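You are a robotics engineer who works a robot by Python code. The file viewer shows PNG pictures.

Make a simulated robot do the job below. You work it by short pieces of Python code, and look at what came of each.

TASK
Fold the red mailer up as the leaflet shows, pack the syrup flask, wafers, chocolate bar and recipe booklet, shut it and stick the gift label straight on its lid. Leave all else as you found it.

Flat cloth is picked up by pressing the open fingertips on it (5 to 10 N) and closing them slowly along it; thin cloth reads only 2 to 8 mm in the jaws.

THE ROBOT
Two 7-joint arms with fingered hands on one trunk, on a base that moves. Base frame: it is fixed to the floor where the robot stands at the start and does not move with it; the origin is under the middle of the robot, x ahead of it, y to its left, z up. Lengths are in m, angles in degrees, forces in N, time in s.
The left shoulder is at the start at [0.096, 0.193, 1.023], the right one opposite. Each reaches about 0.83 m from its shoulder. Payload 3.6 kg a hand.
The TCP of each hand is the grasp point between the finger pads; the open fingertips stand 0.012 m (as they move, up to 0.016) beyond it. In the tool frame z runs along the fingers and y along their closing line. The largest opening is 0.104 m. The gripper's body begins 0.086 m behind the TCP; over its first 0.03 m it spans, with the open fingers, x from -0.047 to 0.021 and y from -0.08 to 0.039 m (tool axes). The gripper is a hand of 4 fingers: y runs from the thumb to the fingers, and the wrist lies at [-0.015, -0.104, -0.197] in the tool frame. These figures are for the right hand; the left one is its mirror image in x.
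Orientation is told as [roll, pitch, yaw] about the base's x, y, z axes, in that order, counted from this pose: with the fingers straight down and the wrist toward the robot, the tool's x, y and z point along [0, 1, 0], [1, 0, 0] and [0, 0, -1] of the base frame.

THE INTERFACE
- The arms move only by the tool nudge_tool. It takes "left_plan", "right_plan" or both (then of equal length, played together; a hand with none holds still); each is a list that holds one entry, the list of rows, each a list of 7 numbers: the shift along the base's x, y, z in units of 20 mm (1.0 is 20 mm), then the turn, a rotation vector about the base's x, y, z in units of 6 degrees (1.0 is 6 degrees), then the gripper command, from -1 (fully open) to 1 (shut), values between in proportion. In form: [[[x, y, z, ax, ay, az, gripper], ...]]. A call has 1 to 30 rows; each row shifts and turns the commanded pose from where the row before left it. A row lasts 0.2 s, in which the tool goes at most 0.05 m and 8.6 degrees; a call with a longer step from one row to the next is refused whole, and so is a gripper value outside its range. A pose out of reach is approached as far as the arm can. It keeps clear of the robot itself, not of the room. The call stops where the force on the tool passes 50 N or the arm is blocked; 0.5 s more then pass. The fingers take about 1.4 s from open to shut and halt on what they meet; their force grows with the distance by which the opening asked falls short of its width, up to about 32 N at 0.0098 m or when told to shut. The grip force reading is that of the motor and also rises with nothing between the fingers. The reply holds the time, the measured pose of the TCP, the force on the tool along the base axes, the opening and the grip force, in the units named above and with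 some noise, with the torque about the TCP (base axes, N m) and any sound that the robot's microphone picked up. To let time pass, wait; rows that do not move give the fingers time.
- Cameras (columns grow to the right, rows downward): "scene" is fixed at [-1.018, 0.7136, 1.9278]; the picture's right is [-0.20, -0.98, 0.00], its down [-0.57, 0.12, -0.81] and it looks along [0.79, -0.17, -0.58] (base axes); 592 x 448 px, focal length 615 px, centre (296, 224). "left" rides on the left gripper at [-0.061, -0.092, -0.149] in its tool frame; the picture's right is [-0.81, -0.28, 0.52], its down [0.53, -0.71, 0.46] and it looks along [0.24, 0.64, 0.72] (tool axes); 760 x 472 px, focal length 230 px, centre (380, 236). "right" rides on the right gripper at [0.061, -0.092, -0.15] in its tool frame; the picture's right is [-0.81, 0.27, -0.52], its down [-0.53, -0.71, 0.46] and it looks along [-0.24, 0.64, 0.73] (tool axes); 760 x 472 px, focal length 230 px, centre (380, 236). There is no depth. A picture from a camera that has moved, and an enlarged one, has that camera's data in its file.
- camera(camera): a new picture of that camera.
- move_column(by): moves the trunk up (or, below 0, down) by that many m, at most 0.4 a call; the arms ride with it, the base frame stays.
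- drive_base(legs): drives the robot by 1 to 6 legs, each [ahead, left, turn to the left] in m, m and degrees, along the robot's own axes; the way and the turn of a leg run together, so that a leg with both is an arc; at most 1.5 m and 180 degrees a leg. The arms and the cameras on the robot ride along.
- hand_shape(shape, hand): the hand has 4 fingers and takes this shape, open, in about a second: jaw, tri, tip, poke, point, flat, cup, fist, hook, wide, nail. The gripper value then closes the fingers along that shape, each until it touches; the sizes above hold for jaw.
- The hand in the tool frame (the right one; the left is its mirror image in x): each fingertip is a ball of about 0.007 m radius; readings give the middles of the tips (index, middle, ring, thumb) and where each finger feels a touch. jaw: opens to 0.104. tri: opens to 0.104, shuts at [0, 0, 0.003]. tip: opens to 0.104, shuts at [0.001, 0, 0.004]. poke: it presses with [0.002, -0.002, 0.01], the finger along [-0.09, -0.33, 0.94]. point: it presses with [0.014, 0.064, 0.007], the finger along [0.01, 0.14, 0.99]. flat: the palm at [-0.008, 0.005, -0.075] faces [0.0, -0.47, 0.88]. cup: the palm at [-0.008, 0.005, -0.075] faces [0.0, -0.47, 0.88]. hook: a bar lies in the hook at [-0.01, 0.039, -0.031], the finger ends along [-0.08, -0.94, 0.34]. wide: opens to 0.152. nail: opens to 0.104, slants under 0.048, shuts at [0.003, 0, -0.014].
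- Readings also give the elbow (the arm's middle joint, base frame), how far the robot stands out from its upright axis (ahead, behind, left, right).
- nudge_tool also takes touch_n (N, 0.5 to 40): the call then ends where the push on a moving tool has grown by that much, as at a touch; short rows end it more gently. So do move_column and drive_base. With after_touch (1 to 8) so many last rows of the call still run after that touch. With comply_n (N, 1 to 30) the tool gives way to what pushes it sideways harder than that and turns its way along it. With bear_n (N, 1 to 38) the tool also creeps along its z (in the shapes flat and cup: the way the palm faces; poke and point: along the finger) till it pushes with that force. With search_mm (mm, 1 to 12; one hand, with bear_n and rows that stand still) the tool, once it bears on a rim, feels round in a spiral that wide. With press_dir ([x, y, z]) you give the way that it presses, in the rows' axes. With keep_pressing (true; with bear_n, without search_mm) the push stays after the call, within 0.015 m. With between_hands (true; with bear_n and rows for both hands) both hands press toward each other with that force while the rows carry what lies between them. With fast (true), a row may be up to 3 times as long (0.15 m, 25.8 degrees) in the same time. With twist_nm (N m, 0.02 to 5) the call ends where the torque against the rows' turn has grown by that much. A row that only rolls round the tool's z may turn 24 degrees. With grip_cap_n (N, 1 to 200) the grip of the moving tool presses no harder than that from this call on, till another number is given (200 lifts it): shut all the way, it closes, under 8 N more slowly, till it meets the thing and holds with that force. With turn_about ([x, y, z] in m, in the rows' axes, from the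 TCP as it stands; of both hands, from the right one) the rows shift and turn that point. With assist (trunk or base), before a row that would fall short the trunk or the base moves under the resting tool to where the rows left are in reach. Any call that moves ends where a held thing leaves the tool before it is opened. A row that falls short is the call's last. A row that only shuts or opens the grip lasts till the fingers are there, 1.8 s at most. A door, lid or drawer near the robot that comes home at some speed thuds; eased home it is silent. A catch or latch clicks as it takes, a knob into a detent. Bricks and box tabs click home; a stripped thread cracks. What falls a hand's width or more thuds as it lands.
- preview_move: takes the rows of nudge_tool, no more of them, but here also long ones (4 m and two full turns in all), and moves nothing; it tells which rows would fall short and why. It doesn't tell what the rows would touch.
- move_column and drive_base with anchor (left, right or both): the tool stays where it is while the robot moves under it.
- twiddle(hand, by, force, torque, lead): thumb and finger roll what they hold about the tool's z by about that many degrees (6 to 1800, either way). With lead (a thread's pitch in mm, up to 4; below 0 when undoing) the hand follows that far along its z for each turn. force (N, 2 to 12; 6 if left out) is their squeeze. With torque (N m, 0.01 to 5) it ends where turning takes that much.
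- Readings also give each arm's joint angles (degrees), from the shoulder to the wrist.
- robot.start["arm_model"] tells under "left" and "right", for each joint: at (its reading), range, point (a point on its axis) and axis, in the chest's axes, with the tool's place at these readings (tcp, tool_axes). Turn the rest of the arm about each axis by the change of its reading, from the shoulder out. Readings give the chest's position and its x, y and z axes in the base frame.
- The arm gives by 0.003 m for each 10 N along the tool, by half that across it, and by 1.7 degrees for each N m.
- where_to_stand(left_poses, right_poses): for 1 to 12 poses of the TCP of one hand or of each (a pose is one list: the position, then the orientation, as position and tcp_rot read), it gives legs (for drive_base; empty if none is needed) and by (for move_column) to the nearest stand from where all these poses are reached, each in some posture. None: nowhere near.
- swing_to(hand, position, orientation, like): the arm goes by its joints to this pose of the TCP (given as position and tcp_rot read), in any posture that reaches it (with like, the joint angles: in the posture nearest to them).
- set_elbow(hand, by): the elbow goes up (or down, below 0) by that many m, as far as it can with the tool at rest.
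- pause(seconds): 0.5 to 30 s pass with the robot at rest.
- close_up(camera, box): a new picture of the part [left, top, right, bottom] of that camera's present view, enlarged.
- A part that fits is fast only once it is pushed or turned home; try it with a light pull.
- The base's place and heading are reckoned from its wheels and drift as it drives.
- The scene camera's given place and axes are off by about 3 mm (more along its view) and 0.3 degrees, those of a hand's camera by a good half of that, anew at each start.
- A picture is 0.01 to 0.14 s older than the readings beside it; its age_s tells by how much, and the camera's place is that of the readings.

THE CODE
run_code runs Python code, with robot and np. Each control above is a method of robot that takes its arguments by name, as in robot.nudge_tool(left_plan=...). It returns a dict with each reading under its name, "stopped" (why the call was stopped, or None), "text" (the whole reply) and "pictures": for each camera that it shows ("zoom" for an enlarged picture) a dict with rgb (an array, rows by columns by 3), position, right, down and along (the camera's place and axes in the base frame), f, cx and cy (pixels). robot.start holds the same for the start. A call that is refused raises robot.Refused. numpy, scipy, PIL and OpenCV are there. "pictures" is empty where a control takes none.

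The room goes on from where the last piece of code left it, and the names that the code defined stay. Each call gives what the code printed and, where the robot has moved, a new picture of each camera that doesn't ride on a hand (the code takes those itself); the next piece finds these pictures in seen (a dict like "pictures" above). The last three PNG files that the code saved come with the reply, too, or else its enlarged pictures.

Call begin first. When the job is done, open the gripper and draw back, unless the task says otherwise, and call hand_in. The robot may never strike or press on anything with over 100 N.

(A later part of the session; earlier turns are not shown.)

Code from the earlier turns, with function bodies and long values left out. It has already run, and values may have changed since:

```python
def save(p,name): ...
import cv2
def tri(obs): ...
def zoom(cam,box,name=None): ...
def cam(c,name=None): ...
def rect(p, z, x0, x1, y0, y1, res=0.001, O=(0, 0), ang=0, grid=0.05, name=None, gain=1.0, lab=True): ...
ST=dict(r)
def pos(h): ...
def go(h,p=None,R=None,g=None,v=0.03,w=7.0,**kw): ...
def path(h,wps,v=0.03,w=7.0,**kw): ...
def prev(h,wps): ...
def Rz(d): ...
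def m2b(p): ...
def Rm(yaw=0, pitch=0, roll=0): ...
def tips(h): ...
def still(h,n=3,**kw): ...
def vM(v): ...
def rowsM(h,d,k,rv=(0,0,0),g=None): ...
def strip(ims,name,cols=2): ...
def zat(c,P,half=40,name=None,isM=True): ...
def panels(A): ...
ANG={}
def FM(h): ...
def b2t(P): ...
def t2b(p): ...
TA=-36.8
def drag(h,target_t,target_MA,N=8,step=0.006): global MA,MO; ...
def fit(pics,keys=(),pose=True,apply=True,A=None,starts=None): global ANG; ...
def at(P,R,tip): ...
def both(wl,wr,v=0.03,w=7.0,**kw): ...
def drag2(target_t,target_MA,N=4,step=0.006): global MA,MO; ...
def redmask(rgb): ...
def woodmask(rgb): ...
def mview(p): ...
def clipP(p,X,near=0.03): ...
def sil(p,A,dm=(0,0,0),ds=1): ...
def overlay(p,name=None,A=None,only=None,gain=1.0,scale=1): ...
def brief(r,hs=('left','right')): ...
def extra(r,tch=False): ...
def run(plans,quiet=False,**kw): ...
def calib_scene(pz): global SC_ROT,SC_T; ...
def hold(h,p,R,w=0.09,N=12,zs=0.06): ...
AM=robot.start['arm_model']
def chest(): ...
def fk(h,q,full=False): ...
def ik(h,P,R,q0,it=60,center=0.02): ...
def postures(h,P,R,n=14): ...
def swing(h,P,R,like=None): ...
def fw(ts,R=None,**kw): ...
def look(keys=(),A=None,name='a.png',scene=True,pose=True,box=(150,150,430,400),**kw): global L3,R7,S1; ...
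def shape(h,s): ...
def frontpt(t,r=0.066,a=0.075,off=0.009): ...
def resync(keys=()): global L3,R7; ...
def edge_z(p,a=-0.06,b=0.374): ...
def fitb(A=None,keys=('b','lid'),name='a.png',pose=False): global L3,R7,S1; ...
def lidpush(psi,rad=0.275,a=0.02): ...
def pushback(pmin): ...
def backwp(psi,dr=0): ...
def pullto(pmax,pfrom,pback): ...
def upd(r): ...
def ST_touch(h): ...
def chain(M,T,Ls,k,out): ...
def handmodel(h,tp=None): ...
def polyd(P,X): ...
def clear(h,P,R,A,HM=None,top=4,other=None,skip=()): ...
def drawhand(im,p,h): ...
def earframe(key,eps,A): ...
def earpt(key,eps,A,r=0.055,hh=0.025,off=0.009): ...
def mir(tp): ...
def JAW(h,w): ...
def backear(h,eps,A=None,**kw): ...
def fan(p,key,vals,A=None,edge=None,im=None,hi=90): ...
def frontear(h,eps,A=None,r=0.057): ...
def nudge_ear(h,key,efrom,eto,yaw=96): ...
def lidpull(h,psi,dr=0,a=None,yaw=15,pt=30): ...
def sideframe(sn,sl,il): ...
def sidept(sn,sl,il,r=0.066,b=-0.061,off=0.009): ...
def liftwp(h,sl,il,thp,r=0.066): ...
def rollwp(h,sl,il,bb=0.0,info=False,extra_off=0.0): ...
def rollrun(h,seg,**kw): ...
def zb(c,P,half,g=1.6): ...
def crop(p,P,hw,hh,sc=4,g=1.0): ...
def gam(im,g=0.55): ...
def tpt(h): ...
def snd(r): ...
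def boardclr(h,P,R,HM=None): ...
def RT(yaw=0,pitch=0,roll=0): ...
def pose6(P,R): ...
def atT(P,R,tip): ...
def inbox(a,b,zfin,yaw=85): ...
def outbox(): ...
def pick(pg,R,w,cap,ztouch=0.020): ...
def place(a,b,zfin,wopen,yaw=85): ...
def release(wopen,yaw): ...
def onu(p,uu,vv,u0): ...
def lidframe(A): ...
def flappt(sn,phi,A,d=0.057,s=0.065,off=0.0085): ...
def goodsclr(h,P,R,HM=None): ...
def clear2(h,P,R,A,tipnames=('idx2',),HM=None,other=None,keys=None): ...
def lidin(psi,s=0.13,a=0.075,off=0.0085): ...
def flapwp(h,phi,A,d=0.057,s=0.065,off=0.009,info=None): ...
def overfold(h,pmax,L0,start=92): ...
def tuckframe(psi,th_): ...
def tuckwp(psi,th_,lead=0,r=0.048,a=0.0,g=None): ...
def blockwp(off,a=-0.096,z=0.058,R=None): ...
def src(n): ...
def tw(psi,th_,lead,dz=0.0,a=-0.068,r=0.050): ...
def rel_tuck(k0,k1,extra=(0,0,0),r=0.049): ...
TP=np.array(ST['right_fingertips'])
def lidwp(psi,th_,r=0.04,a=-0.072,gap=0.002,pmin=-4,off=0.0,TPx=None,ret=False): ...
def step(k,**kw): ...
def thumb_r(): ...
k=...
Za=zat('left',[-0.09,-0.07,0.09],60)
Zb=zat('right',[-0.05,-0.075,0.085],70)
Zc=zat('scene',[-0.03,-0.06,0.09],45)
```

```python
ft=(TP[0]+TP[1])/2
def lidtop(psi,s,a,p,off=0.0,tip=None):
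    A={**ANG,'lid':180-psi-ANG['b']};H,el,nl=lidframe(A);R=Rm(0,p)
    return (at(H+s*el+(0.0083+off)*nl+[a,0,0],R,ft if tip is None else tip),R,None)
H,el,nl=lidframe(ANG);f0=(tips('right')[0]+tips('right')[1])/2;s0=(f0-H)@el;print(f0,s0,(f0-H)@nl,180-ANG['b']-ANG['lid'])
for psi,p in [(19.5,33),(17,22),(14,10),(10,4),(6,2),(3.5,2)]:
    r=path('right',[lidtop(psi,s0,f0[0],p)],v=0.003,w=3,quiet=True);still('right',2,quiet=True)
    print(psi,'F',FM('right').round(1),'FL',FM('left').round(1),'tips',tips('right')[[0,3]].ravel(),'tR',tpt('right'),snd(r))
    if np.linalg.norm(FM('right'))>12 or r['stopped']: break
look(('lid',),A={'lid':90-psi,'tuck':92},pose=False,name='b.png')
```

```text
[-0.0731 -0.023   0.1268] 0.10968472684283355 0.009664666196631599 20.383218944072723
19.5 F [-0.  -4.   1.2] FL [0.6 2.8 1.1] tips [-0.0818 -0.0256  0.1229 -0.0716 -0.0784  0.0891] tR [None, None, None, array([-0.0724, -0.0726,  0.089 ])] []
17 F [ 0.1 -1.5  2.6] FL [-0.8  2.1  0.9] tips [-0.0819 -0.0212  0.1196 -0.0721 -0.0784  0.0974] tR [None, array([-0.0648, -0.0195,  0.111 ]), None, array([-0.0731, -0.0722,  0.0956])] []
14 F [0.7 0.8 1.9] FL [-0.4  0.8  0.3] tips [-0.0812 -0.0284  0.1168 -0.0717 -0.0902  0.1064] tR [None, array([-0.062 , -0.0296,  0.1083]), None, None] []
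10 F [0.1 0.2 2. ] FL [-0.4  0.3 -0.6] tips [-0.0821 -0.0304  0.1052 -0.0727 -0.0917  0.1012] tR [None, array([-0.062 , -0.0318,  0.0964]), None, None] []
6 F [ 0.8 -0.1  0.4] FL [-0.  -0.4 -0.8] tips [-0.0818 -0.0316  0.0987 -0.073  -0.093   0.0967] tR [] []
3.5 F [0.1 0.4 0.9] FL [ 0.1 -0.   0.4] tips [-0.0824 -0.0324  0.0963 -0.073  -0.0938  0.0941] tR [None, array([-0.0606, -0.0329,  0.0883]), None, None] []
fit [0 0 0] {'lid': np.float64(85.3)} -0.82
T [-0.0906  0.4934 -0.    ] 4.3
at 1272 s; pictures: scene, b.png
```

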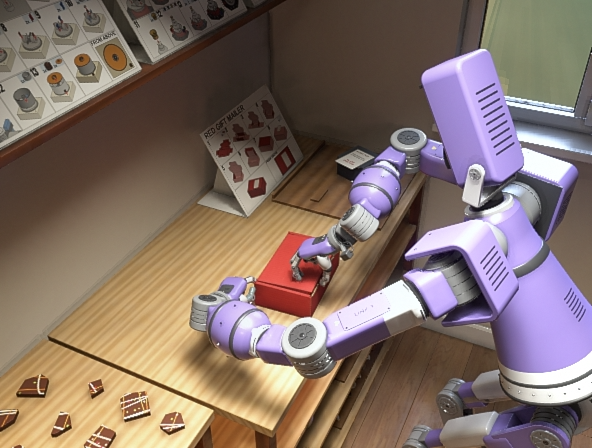

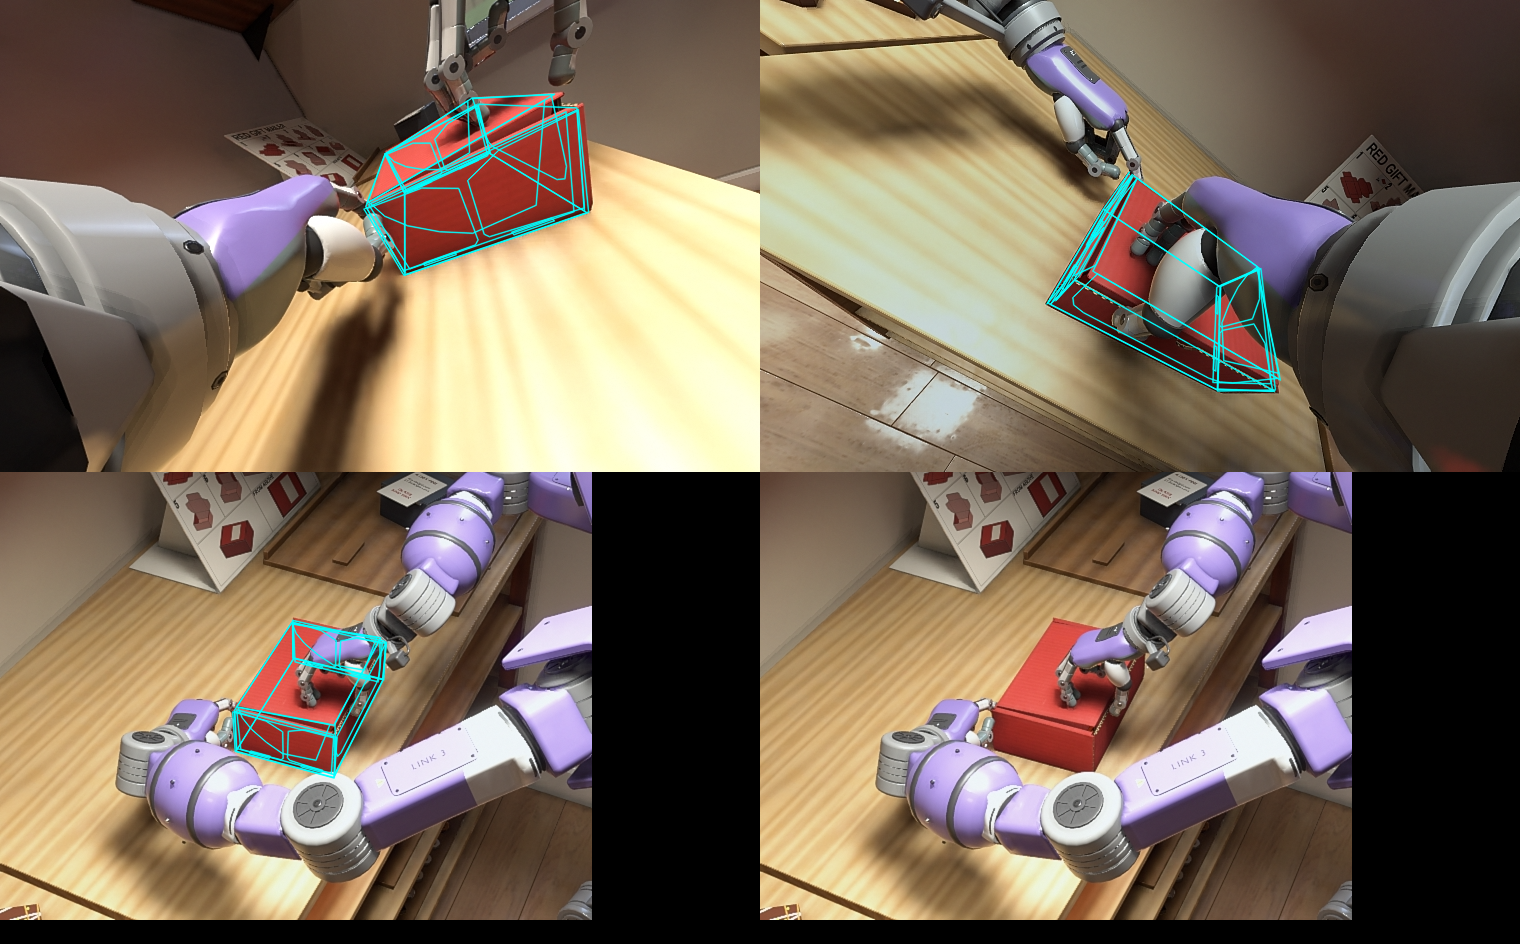

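```python
for i in range(10):
    r=go('right',pos('right')+np.array([0,0,-0.002]),quiet=True);still('right',2,quiet=True)
    print('F',FM('right').round(1),'tips',tips('right')[[0,1,3]].ravel(),'tR',tpt('right'),snd(r))
    if FM('right')[2]>5.5 or tips('right')[1][2]<0.0815: break
look(('lid',),A={'lid':91,'tuck':90},pose=False,name='b.png')
Za=zat('left',[-0.09,-0.05,0.08],60);Zb=zat('right',[-0.07,-0.06,0.08],70);Zc=zat('scene',[-0.0,-0.0,0.07],45)
strip([gam(Za['rgb']),gam(Zb['rgb']),gam(Zc['rgb']),overlay(Zc)],'a.png')
```

```text
F [-0.6  0.3  1.2] tips [-0.0809 -0.0335  0.0949 -0.0624 -0.033   0.0943 -0.0715 -0.0948  0.0927] tR [None, array([-0.0596, -0.0334,  0.0858]), None, None] []
F [0.2 0.  1.6] tips [-0.082  -0.0321  0.0925 -0.0654 -0.0331  0.0913 -0.0727 -0.0934  0.0905] tR [None, array([-0.0607, -0.0328,  0.0837]), None, None] []
F [-0.3  1.7  1.7] tips [-0.0825 -0.0336  0.0903 -0.0645 -0.0331  0.0898 -0.0732 -0.095   0.0883] tR [None, array([-0.061, -0.035,  0.081]), None, None] []
F [ 0.4 -0.6  1. ] tips [-0.0823 -0.0336  0.0882 -0.0647 -0.0342  0.0879 -0.073  -0.095   0.0862] tR [None, array([-0.06  , -0.0345,  0.0791]), None, None] []
F [-0.5 -0.5  1.8] tips [-0.0826 -0.0339  0.0864 -0.0647 -0.0334  0.086  -0.0731 -0.0952  0.0844] tR [None, array([-0.0609, -0.0348,  0.0778]), None, None] []
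F [-0.6 -0.6  4.7] tips [-0.0817 -0.0348  0.0865 -0.0638 -0.0344  0.0861 -0.0723 -0.0962  0.0843] tR [array([-0.0854, -0.0337,  0.0774]), array([-0.0589, -0.0343,  0.0772]), None, None] []
F [ 1.  -0.9  7.5] tips [-0.0817 -0.0341  0.0863 -0.0635 -0.0347  0.0851 -0.0724 -0.0955  0.0837] tR [array([-0.0855, -0.0325,  0.0774]), array([-0.0602, -0.0343,  0.0769]), None, None] []
fit [0 0 0] {'lid': np.float64(96.0)} -0.807
T [-0.0906  0.4934 -0.    ] 4.3
at 1280 s; pictures: scene, b.png, a.png
```

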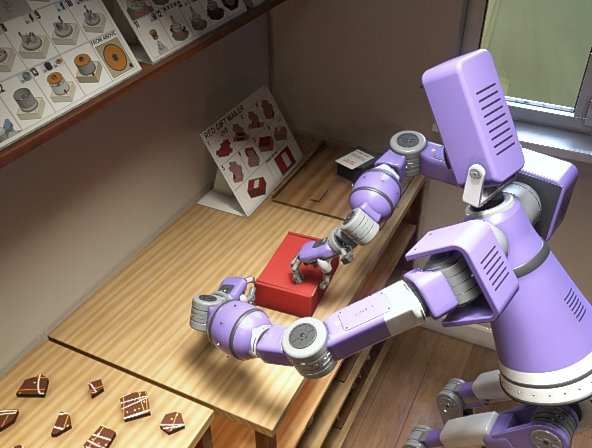

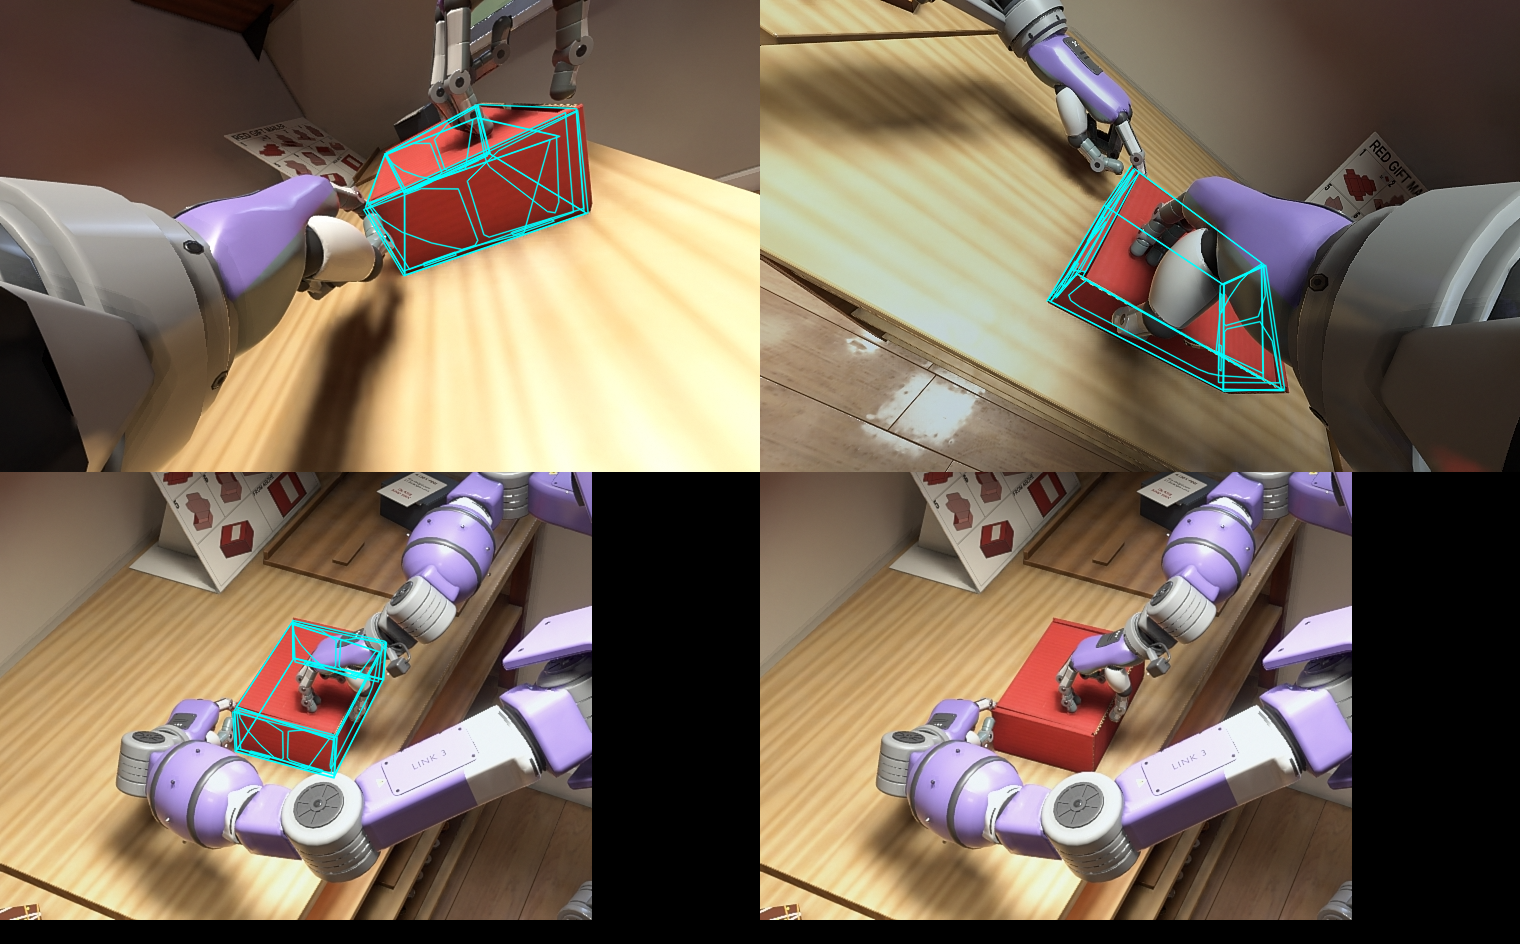

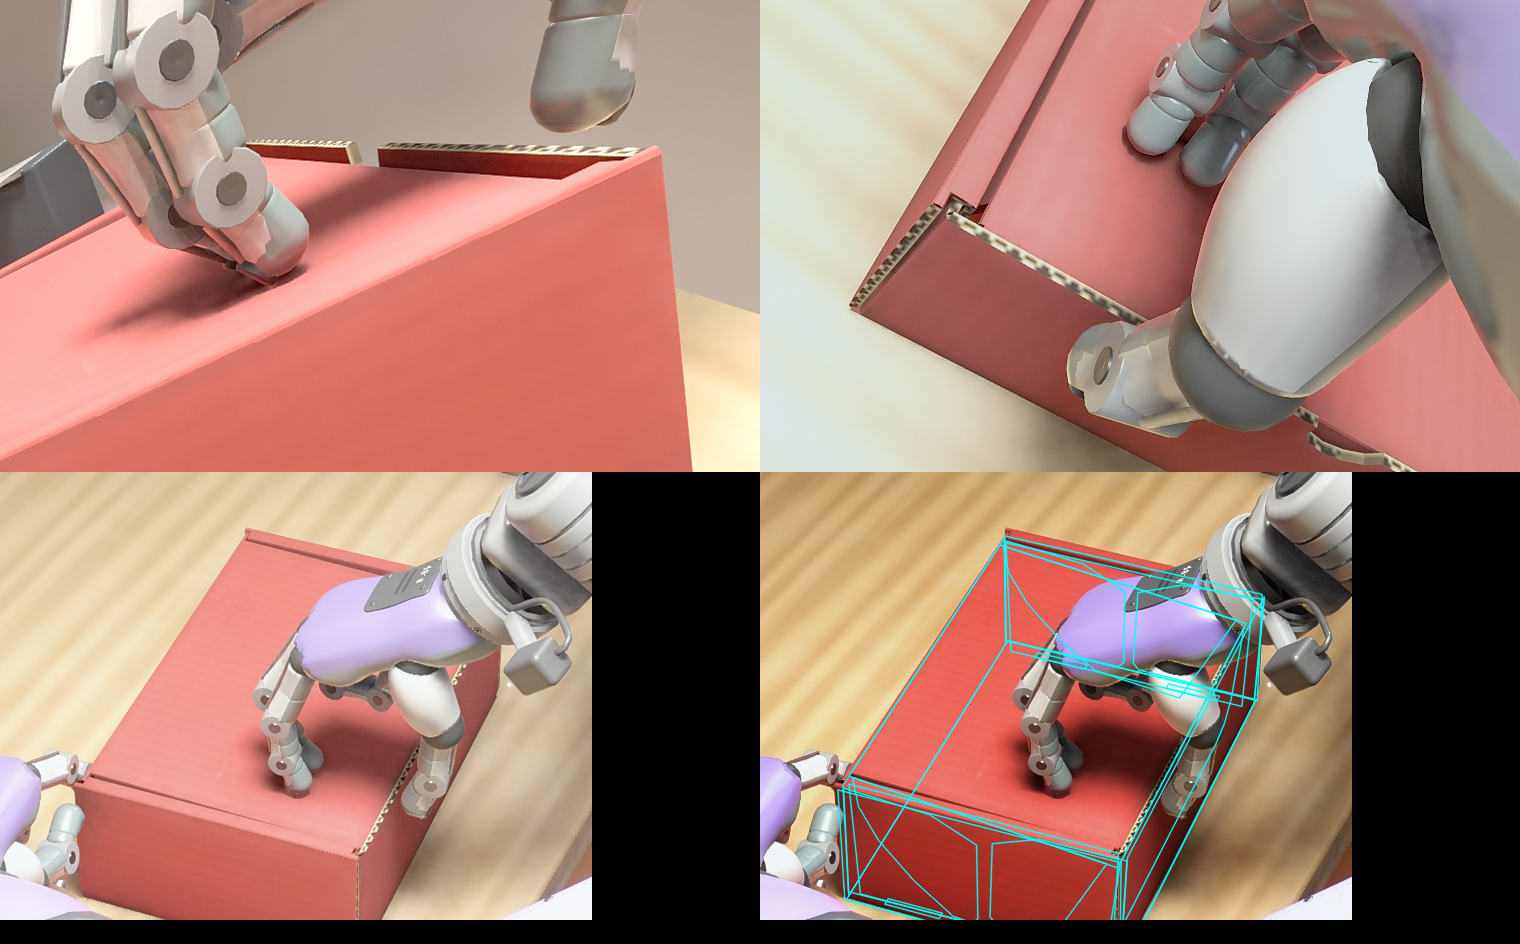

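```python
ANG.update(lid=91.5,tuck=88,dl=89,dr=89)
for i in range(5):
    r=go('right',pos('right')+np.array([0,0,0.003]),quiet=True);still('right',2,quiet=True)
    print('F',FM('right').round(1),'tips',tips('right')[[0,1,3]].ravel(),'tR',tpt('right'),snd(r))
go('right',pos('right')+np.array([0,0,0.05]),v=0.01,quiet=True)
upd(robot.pause(seconds=3))
Za=zat('left',[-0.09,-0.05,0.08],60);Zb=zat('right',[-0.03,-0.06,0.08],90);Zc=zat('scene',[-0.0,-0.0,0.07],45)
strip([gam(Za['rgb']),gam(Zb['rgb']),gam(Zc['rgb']),overlay(Zc)],'a.png')
```

```text
F [-0.8 -0.4  3.3] tips [-0.0804 -0.0341  0.0861 -0.0635 -0.0349  0.0853 -0.0724 -0.0957  0.0843] tR [None, array([-0.0597, -0.0342,  0.0786]), None, None] []
F [ 0.6 -0.2  1. ] tips [-0.0807 -0.0333  0.0874 -0.0634 -0.0324  0.0871 -0.0727 -0.095   0.0858] tR [] []
F [-0.7  0.2  0.7] tips [-0.081  -0.0329  0.0892 -0.0637 -0.032   0.0889 -0.073  -0.0946  0.0876] tR [] []
F [1.  0.3 0. ] tips [-0.0801 -0.0333  0.0926 -0.0628 -0.0323  0.0923 -0.0721 -0.095   0.091 ] tR [] []
F [ 0.1 -0.1 -0.2] tips [-0.0802 -0.0331  0.0962 -0.0629 -0.0322  0.0959 -0.0722 -0.0948  0.0946] tR [] []
at 1289 s; pictures: scene, a.png
```

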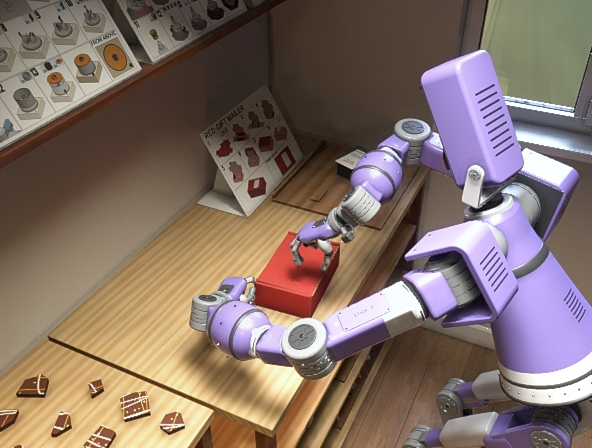

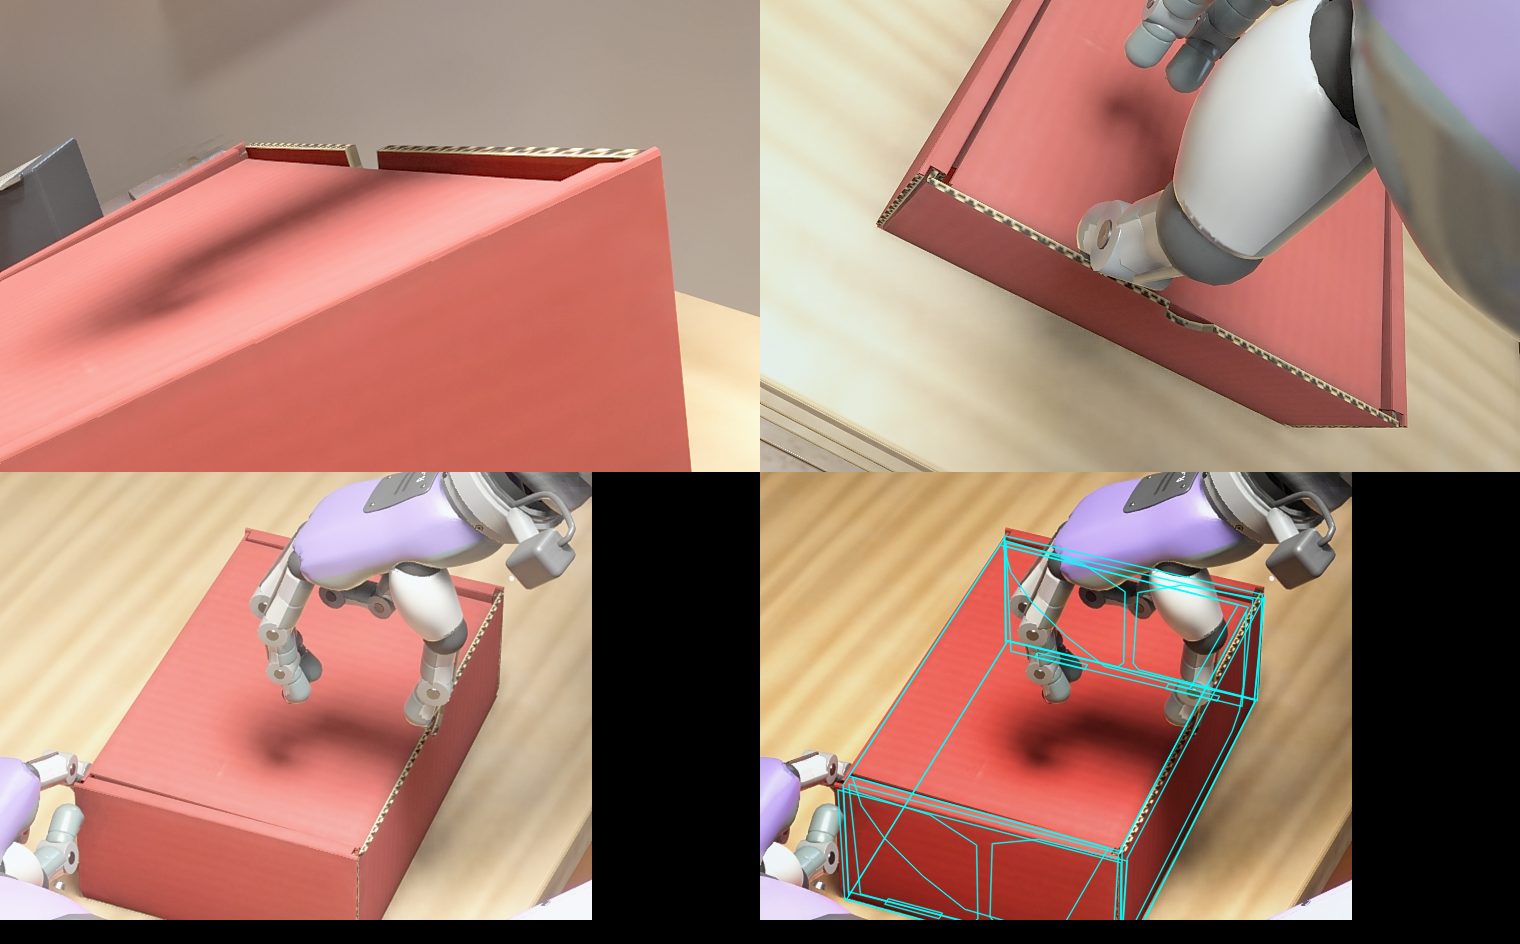

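```python
path('left',[(pos('left')+vM([-0.005,0.02,0.005]),None,None),(pos('left')+vM([-0.07,0.02,0.03]),None,None),(m2b([-0.26,-0.05,0.22]),Rm(-30,15),None)],v=0.02,quiet=True)
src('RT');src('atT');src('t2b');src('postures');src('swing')
Rr=RT(-10,5);wp=[(pos('right')+np.array([0,0,0.1]),None,None),(t2b([0.33,0.56,0.24]),Rr,None)]
print(t2b([0.33,0.56,0.24]))
r=prev('right',wp)
```

```text
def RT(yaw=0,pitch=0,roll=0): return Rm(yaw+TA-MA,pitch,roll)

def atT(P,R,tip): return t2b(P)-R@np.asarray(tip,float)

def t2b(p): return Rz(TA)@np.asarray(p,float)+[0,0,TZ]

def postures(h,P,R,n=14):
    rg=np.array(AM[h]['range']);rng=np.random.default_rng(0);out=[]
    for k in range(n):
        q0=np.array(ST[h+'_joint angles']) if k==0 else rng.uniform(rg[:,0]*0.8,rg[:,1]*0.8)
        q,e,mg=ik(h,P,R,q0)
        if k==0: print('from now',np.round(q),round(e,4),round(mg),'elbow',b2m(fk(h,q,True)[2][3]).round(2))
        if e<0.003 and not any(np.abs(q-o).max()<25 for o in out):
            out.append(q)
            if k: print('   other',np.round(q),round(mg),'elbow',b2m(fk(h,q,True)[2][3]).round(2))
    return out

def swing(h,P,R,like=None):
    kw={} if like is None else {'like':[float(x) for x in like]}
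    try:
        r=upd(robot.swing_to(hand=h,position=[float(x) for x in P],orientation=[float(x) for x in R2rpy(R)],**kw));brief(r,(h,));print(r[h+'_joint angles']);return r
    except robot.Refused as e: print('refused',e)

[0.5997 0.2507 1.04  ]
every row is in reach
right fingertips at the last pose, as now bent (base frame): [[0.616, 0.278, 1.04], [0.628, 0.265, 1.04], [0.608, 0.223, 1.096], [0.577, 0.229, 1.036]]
at 1294 s; pictures: scene
```

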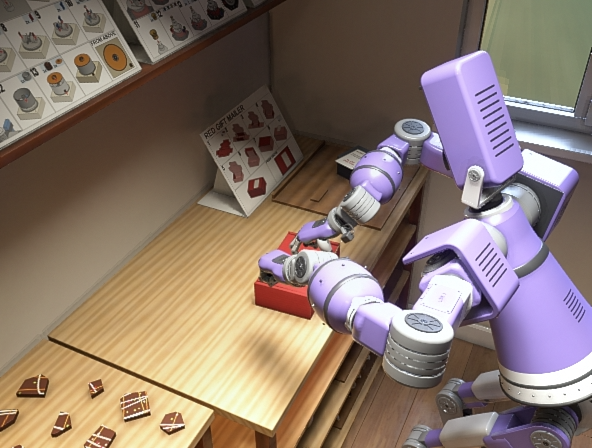

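```python
path('right',[(pos('right')+np.array([0,0,0.1]),None,None),(t2b([0.30,0.56,0.21]),RT(-35,5),-1)],quiet=True)
R7=cam('right')
Z1=zat('right',t2b([0.48,0.55,0.08]),60,isM=False)
Z2=zat('scene',t2b([0.48,0.55,0.06]),25,isM=False)
strip([R7['rgb'],gam(Z1['rgb']),gam(Z2['rgb']),rect(Z1,0.888,0.36,0.62,0.45,0.65,0.0004,O=(0,0),ang=TA)],'a.png')
```

```text
at 1298 s; pictures: scene, a.png
```

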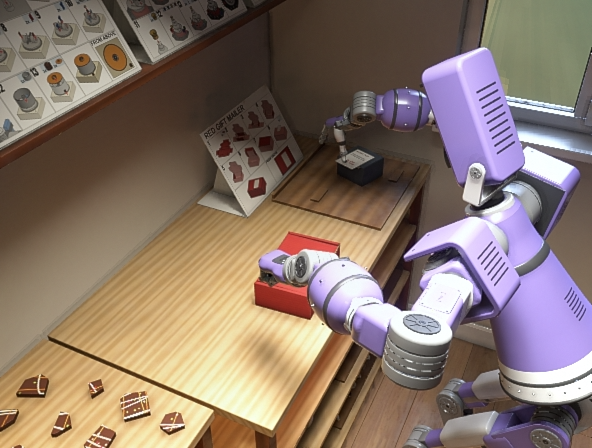

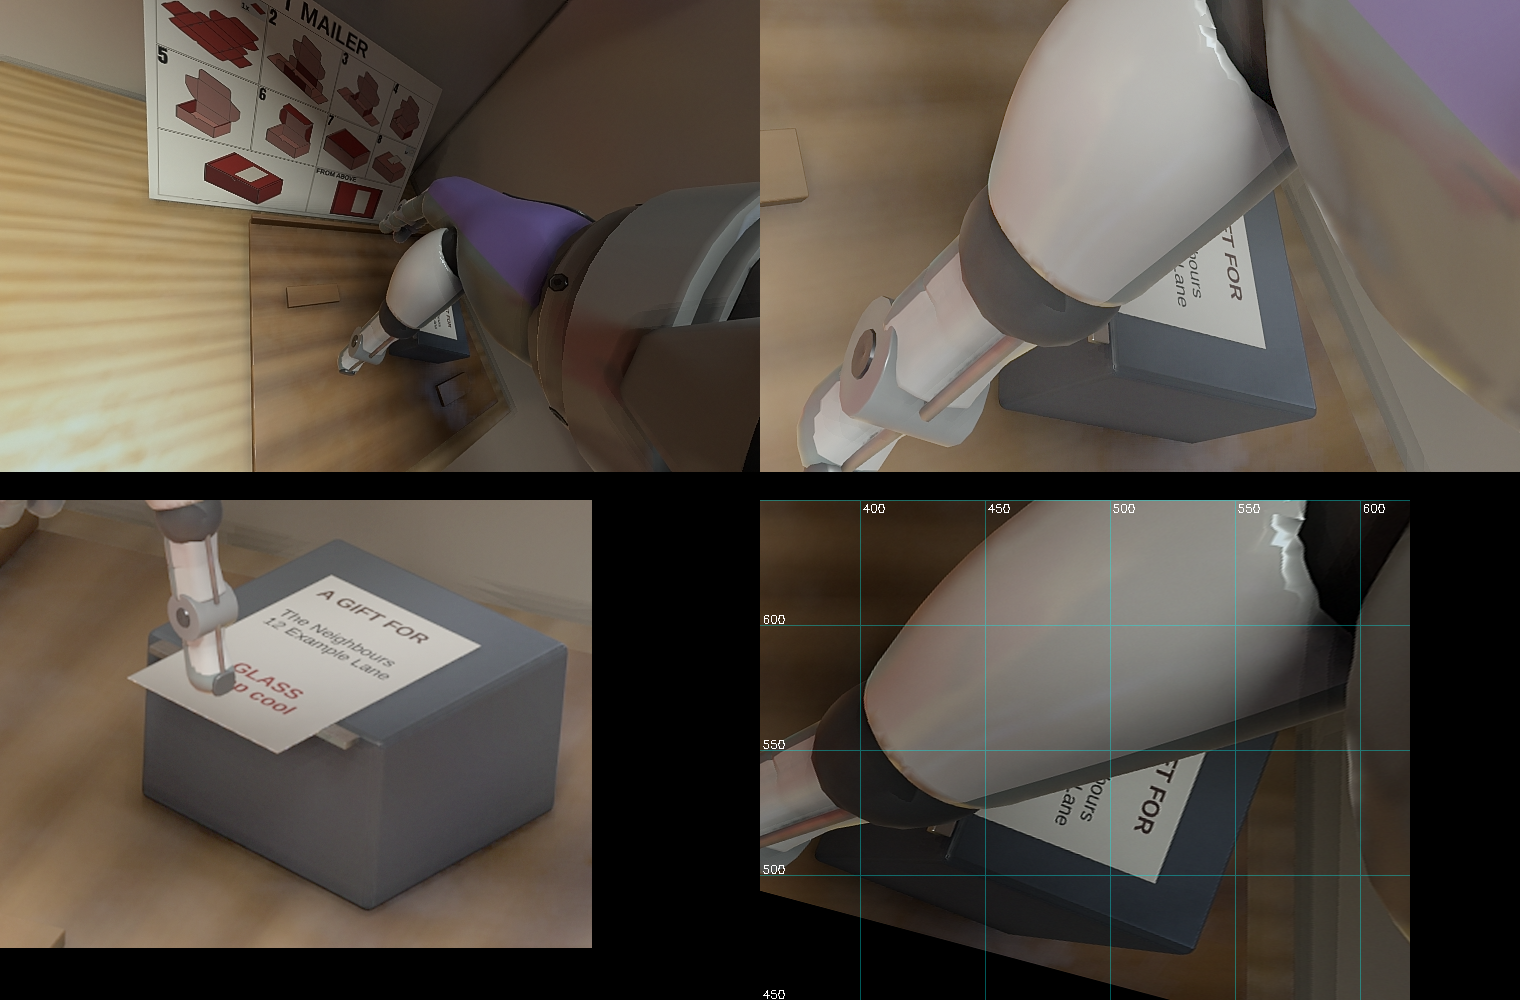

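```python
Zl=zoom('right',[190,130,430,230])
path('right',[(t2b([0.44,0.55,0.22]),RT(-60,0),-1)],quiet=True)
R7=cam('right')
Z1=zat('right',t2b([0.48,0.55,0.08]),60,isM=False)
Z2=zat('scene',t2b([0.48,0.55,0.06]),25,isM=False)
save(Zl,'b.png')
strip([R7['rgb'],gam(Z1['rgb']),gam(Z2['rgb']),rect(Z1,0.888,0.36,0.62,0.45,0.65,0.0004,O=(0,0),ang=TA)],'a.png')
```

```text
at 1302 s; pictures: scene, b.png, a.png
```

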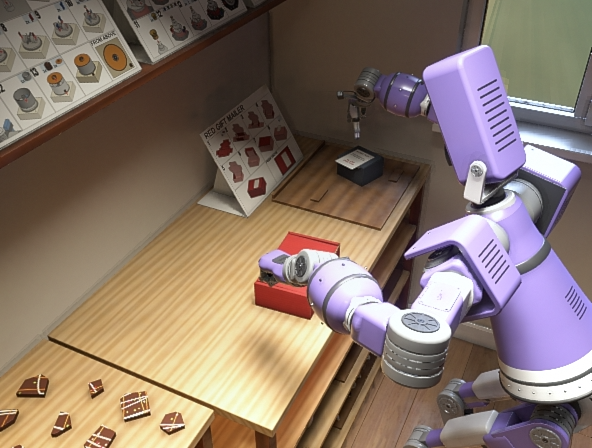

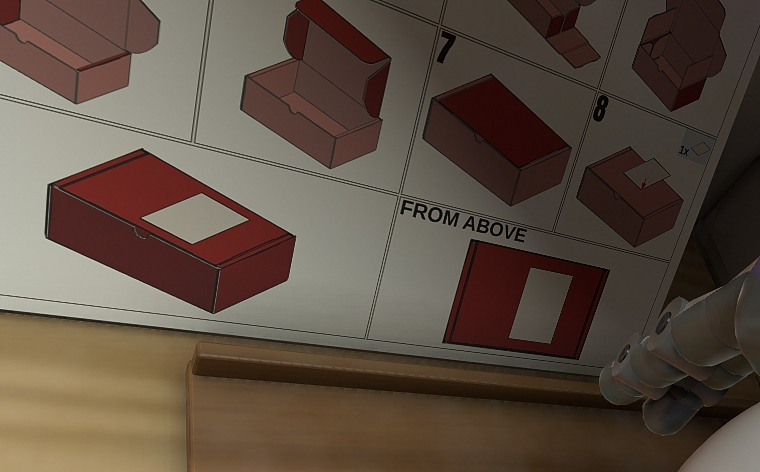

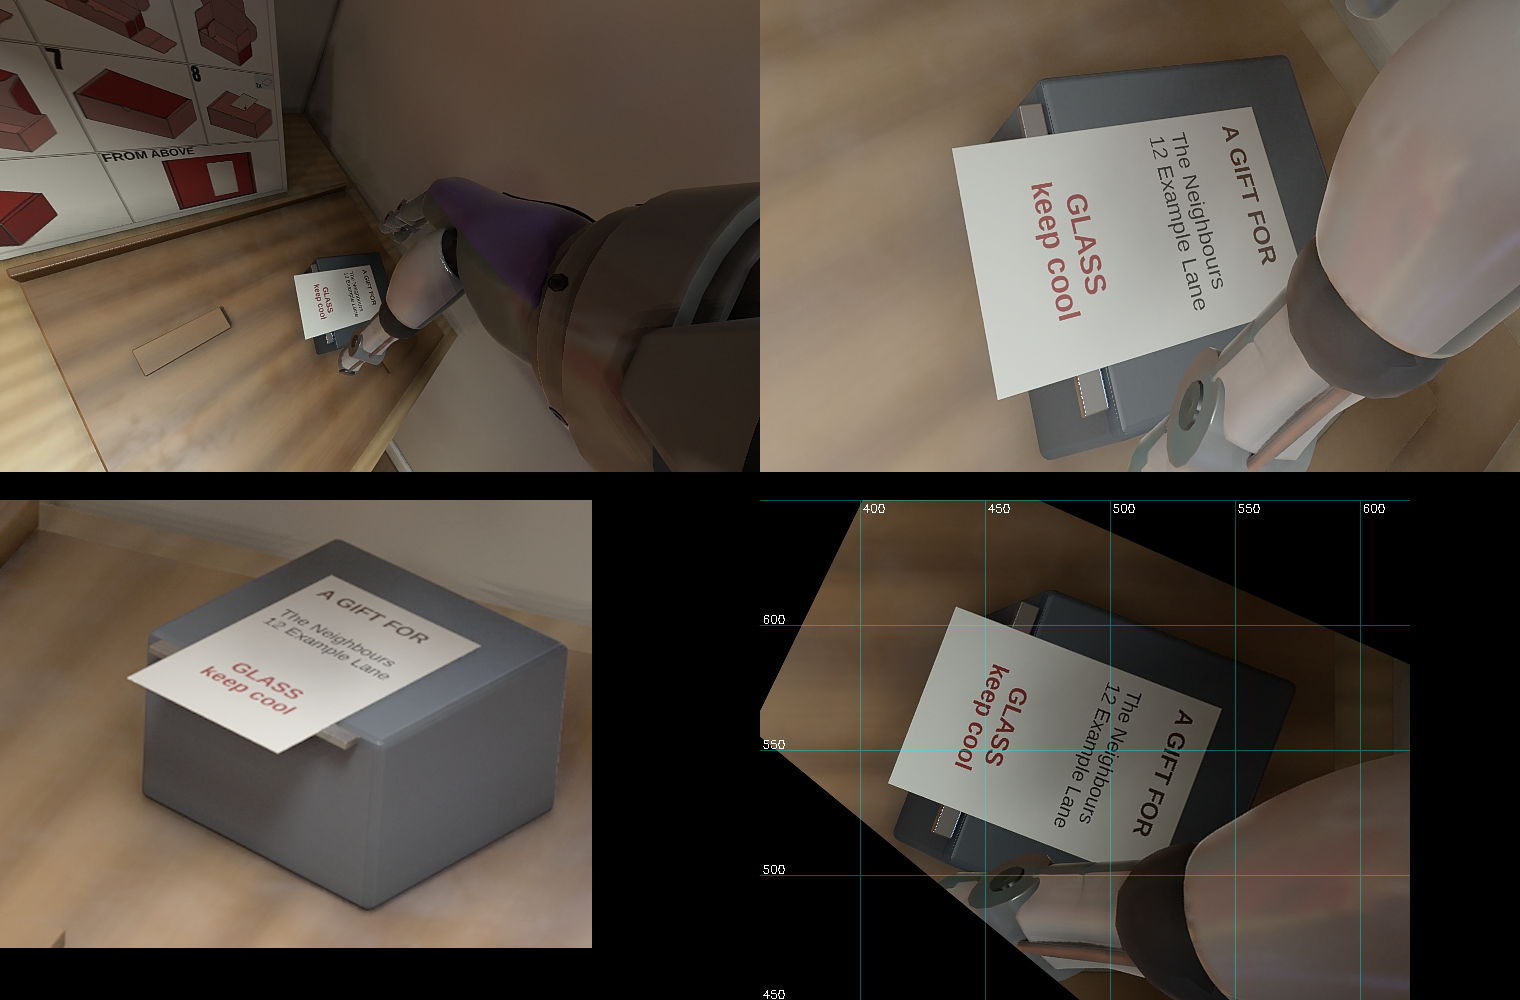

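```python
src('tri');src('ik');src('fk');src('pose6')
for a,b in [((192,149),(127,178)),((237,400),(278,253)),((492,107),(331,75))]:
    o=tri([(Z1,*a),(Z2,*b)]);print(o if not isinstance(o,tuple) else (b2t(o[0]),o[1:]), b2t(o) if not isinstance(o,tuple) else '')
Zf=zoom('right',[150,135,270,215]);save({'rgb':gam(Zf['rgb'])},'b.png')
Hh=cv2.getPerspectiveTransform(np.float32([(471,239),(610,269),(578,360),(442,343)]),np.float32([(-.1187,.0777),(.1187,.0777),(.1187,-.0777),(-.1187,-.0777)]))
q=cv2.perspectiveTransform(np.float32([[(530,267),(573,275),(551,343),(508,337)]]),Hh)[0];print(q,q.mean(0))
```

```text
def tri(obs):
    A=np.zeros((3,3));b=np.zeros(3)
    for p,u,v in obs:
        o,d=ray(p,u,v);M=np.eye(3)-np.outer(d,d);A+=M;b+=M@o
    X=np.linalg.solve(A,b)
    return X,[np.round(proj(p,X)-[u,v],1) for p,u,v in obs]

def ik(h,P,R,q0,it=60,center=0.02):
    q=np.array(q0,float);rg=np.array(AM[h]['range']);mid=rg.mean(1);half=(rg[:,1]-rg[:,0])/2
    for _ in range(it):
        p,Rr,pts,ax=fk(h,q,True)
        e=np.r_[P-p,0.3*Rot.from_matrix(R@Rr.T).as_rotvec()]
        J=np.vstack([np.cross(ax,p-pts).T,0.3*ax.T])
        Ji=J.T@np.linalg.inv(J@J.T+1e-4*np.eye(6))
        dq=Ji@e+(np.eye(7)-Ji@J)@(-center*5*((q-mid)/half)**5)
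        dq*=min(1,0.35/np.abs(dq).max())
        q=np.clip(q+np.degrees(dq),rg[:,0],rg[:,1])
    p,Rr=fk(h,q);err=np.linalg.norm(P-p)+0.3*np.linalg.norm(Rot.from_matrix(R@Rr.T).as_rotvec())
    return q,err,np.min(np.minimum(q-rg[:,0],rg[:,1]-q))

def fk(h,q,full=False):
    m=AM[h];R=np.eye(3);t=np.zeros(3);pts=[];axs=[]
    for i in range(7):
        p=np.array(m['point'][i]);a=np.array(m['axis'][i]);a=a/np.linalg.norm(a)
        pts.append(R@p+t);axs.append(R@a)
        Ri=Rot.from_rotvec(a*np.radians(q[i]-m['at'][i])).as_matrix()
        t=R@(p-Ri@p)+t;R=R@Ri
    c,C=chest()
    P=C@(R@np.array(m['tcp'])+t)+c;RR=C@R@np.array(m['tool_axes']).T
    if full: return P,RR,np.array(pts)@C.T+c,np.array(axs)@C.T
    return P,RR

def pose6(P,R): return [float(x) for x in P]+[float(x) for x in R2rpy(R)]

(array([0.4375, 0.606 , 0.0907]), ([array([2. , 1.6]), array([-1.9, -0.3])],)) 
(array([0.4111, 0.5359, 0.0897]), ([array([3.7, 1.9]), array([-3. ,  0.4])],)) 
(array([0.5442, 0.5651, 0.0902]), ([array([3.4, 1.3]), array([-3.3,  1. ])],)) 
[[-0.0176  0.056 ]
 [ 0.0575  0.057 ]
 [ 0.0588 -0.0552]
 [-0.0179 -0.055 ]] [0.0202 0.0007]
at 1304 s; pictures: b.png
```

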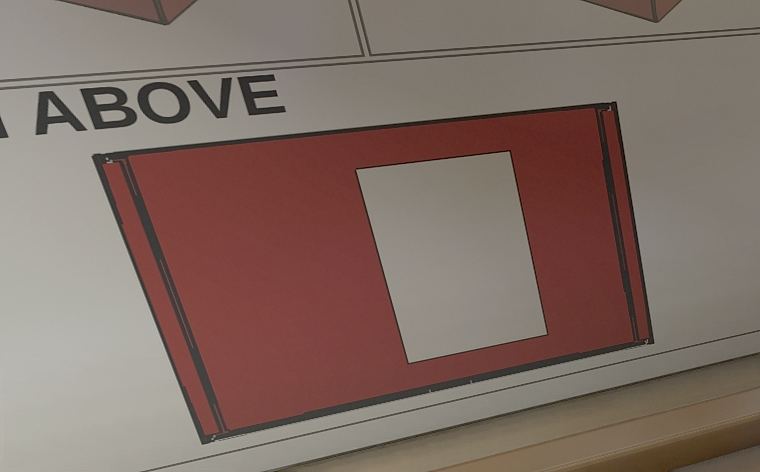

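```python
path('right',[(t2b([0.25,0.42,0.26]),RT(-10,10),-1)],quiet=True)
LE=np.array([0.4243,0.571,0.0898]);LH=-20.8;LD=np.array([np.cos(np.radians(LH)),np.sin(np.radians(LH)),0])
def labwp(s,dz=0,p=60,g=None,side=0):
    R=RT(LH-90,p);return (atT(LE+s*LD+side*np.array([-LD[1],LD[0],0])+[0,0,dz],R,[0,-0.001,0.003]),R,g)
def hyp(h,P,R,u,n,hd,q0):
    x,y,h0=ST['robot x, y, heading'];B=t2b([u,n,0]);Q=Rz(h0-(TA+90+hd))
    P2=Q@(P-[B[0],B[1],0])+[x,y,0];q,e,mg=ik(h,P2,Q@R,q0,it=40)
    pts=fk(h,q,True)[2];el=Q.T@(pts[3]-[x,y,0])+[B[0],B[1],0]
    return q,e,mg,b2t(el)
print(ST['left_joint angles'],AM['left']['range'],b2t([*ST['robot x, y, heading'][:2],0.8]),ST['robot x, y, heading'][2]-TA-90)
q0=[77.9, 64.9, -56.6, 68.9, 140.9, -67.2, -82.1]
for u in(-0.2,-0.1,0.0):
  for n in(-0.05,0.02):
    for hd in(-20,-35,-50):
        out=[hyp('left',*w[:2],u,n,hd,q0) for w in(labwp(0.014),labwp(-0.04),labwp(0.04,0.1,40))]
        print(u,n,hd,[(round(o[1],3),round(o[2])) for o in out],out[0][0].round(),out[0][3].round(2))
```

```text
[76.9, 114.6, -47.8, 137.5, 79.1, -29.5, 29.6] [[-66.0, 170.0], [-23.0, 147.0], [-147.0, 147.0], [2.0, 144.0], [-164.0, 164.0], [-115.0, 115.0], [-172.0, 172.0]] [-0.1144 -0.0502 -0.    ] -11.599999999999994
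-0.2 -0.05 -20 [(np.float64(0.283), 6), (np.float64(0.253), 6), (np.float64(0.292), 0)] [  86.  -17.  -43.   24.  133.  -53. -105.] [-0.16  0.29  0.2 ]
-0.2 -0.05 -35 [(np.float64(0.218), 2), (np.float64(0.192), 0), (np.float64(0.226), 14)] [  97.  -12.  -38.    4.  140.  -64. -113.] [-0.08  0.31  0.25]
-0.2 -0.05 -50 [(np.float64(0.164), 0), (np.float64(0.155), 28), (np.float64(0.165), 0)] [  99.    4.  -36.    2.  143.  -68. -113.] [-0.04  0.34  0.25]
-0.2 0.02 -20 [(np.float64(0.255), 0), (np.float64(0.206), 0), (np.float64(0.268), 0)] [  93.  -23.  -37.    2.  135.  -58. -118.] [-0.13  0.35  0.24]
-0.2 0.02 -35 [(np.float64(0.174), 12), (np.float64(0.146), 17), (np.float64(0.191), 11)] [  89.  -11.  -38.   22.  135.  -54. -109.] [-0.1   0.37  0.2 ]
-0.2 0.02 -50 [(np.float64(0.12), 0), (np.float64(0.095), 0), (np.float64(0.116), 5)] [  98.   -0.  -31.    2.  141.  -65. -116.] [-0.03  0.39  0.25]
-0.1 -0.05 -20 [(np.float64(0.204), 8), (np.float64(0.183), 13), (np.float64(0.188), 0)] [  89.  -15.  -44.   22.  136.  -61. -106.] [-0.07  0.3   0.21]
-0.1 -0.05 -35 [(np.float64(0.145), 1), (np.float64(0.128), 0), (np.float64(0.134), 20)] [  98.   -5.  -38.    3.  141.  -71. -113.] [-0.    0.34  0.25]
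-0.1 -0.05 -50 [(np.float64(0.1), 0), (np.float64(0.089), 25), (np.float64(0.078), 0)] [  98.   11.  -32.    2.  140.  -75. -112.] [0.03 0.37 0.25]
-0.1 0.02 -20 [(np.float64(0.152), 0), (np.float64(0.138), 11), (np.float64(0.14), 0)] [  95.  -23.  -39.    2.  136.  -66. -116.] [-0.03  0.36  0.24]
-0.1 0.02 -35 [(np.float64(0.096), 20), (np.float64(0.076), 0), (np.float64(0.081), 20)] [  89.   -3.  -37.   22.  136.  -61. -108.] [-0.02  0.4   0.2 ]
-0.1 0.02 -50 [(np.float64(0.048), 0), (np.float64(0.031), 0), (np.float64(0.021), 26)] [  97.    7.  -25.    2.  134.  -72. -115.] [0.05 0.43 0.24]
0.0 -0.05 -20 [(np.float64(0.139), 16), (np.float64(0.127), 0), (np.float64(0.116), 0)] [  90.   -7.  -44.   22.  138.  -68. -105.] [-0.    0.33  0.21]
0.0 -0.05 -35 [(np.float64(0.085), 0), (np.float64(0.076), 0), (np.float64(0.057), 20)] [  98.    2.  -37.    2.  140.  -79. -112.] [0.06 0.36 0.25]
0.0 -0.05 -50 [(np.float64(0.048), 27), (np.float64(0.042), 27), (np.float64(0.003), 10)] [  83.   24.  -21.   29.  132.  -72. -102.] [0.05 0.39 0.19]
0.0 0.02 -20 [(np.float64(0.083), 0), (np.float64(0.072), 18), (np.float64(0.057), 4)] [  96.  -17.  -39.    2.  136.  -74. -114.] [0.04 0.38 0.24]
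0.0 0.02 -35 [(np.float64(0.031), 20), (np.float64(0.019), 3), (np.float64(0.0), 24)] [  88.    3.  -27.   22.  128.  -71. -106.] [0.04 0.42 0.2 ]
0.0 0.02 -50 [(np.float64(0.0), 36), (np.float64(0.0), 41), (np.float64(0.0), 52)] [ 76.  18.  -8.  38. 118. -71. -98.] [0.05 0.44 0.16]
at 1308 s; pictures: scene
```

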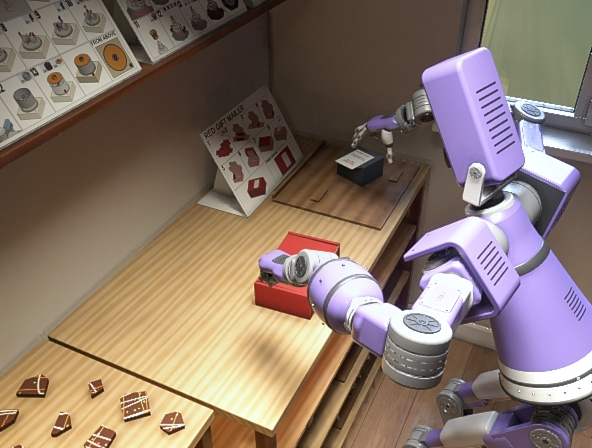

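```python
W=[labwp(0.014),labwp(-0.04),labwp(0.04,0.1,40)]
for h in('left','right'):
    r=robot.where_to_stand(**{h+'_poses':[pose6(*w[:2]) for w in W]});print(h,r['text'][:400])
print(ST['right_joint angles'])
qs={'left':[[76,18,-8,38,118,-71,-98]],'right':[ST['right_joint angles'],[90,20,-30,40,-100,80,0],[90,20,-30,40,100,-80,0]]}
for h in('left','right'):
  for u,n,hd in [(0.1,0.0,-20),(0.1,0.0,-30),(0.15,0.0,-20),(0.2,0,-10),(0.2,0,-20),(0.1,-0.04,-40),(0.0,0.0,0),(-0.1,0.0,0),(-0.1,0.0,-15),(0.0,0.0,-15)]:
    for q0 in qs[h]:
        out=[hyp(h,*w[:2],u,n,hd,q0) for w in W]
        if max(o[1] for o in out)<0.03: print(h,u,n,hd,[(float(round(o[1],3)),round(o[2])) for o in out],out[0][0].round(),out[0][3].round(2))
```

```text
left legs: [[0.15, -0.15, 0.0], [0.0, 0.0, -30.0]]
by: -0.2
right legs: [[0.075, -0.075, 0.0], [0.0, 0.0, 30.0]]
by: -0.2
[129.3, 71.2, -81.8, 120.9, 65.6, -71.7, 50.9]
left 0.1 0.0 -30 [(0.014, 23), (0.007, 17), (0.0, 33)] [  85.    4.   -6.   25.  106.  -82. -102.] [0.09 0.4  0.19]
left 0.15 0.0 -20 [(0.023, 20), (0.021, 2), (0.0, 25)] [  87.   -2.  -13.   22.  108.  -85. -102.] [0.11 0.39 0.19]
left 0.2 0 -20 [(0.003, 10), (0.008, 18), (0.0, 33)] [  91.    2.   -9.   12.  106.  -92. -107.] [0.14 0.41 0.21]
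left 0.1 -0.04 -40 [(0.017, 0), (0.017, 0), (0.0, 39)] [  95.   15.   -2.    2.  107.  -90. -112.] [0.13 0.41 0.24]
at 1310 s; pictures: scene
```

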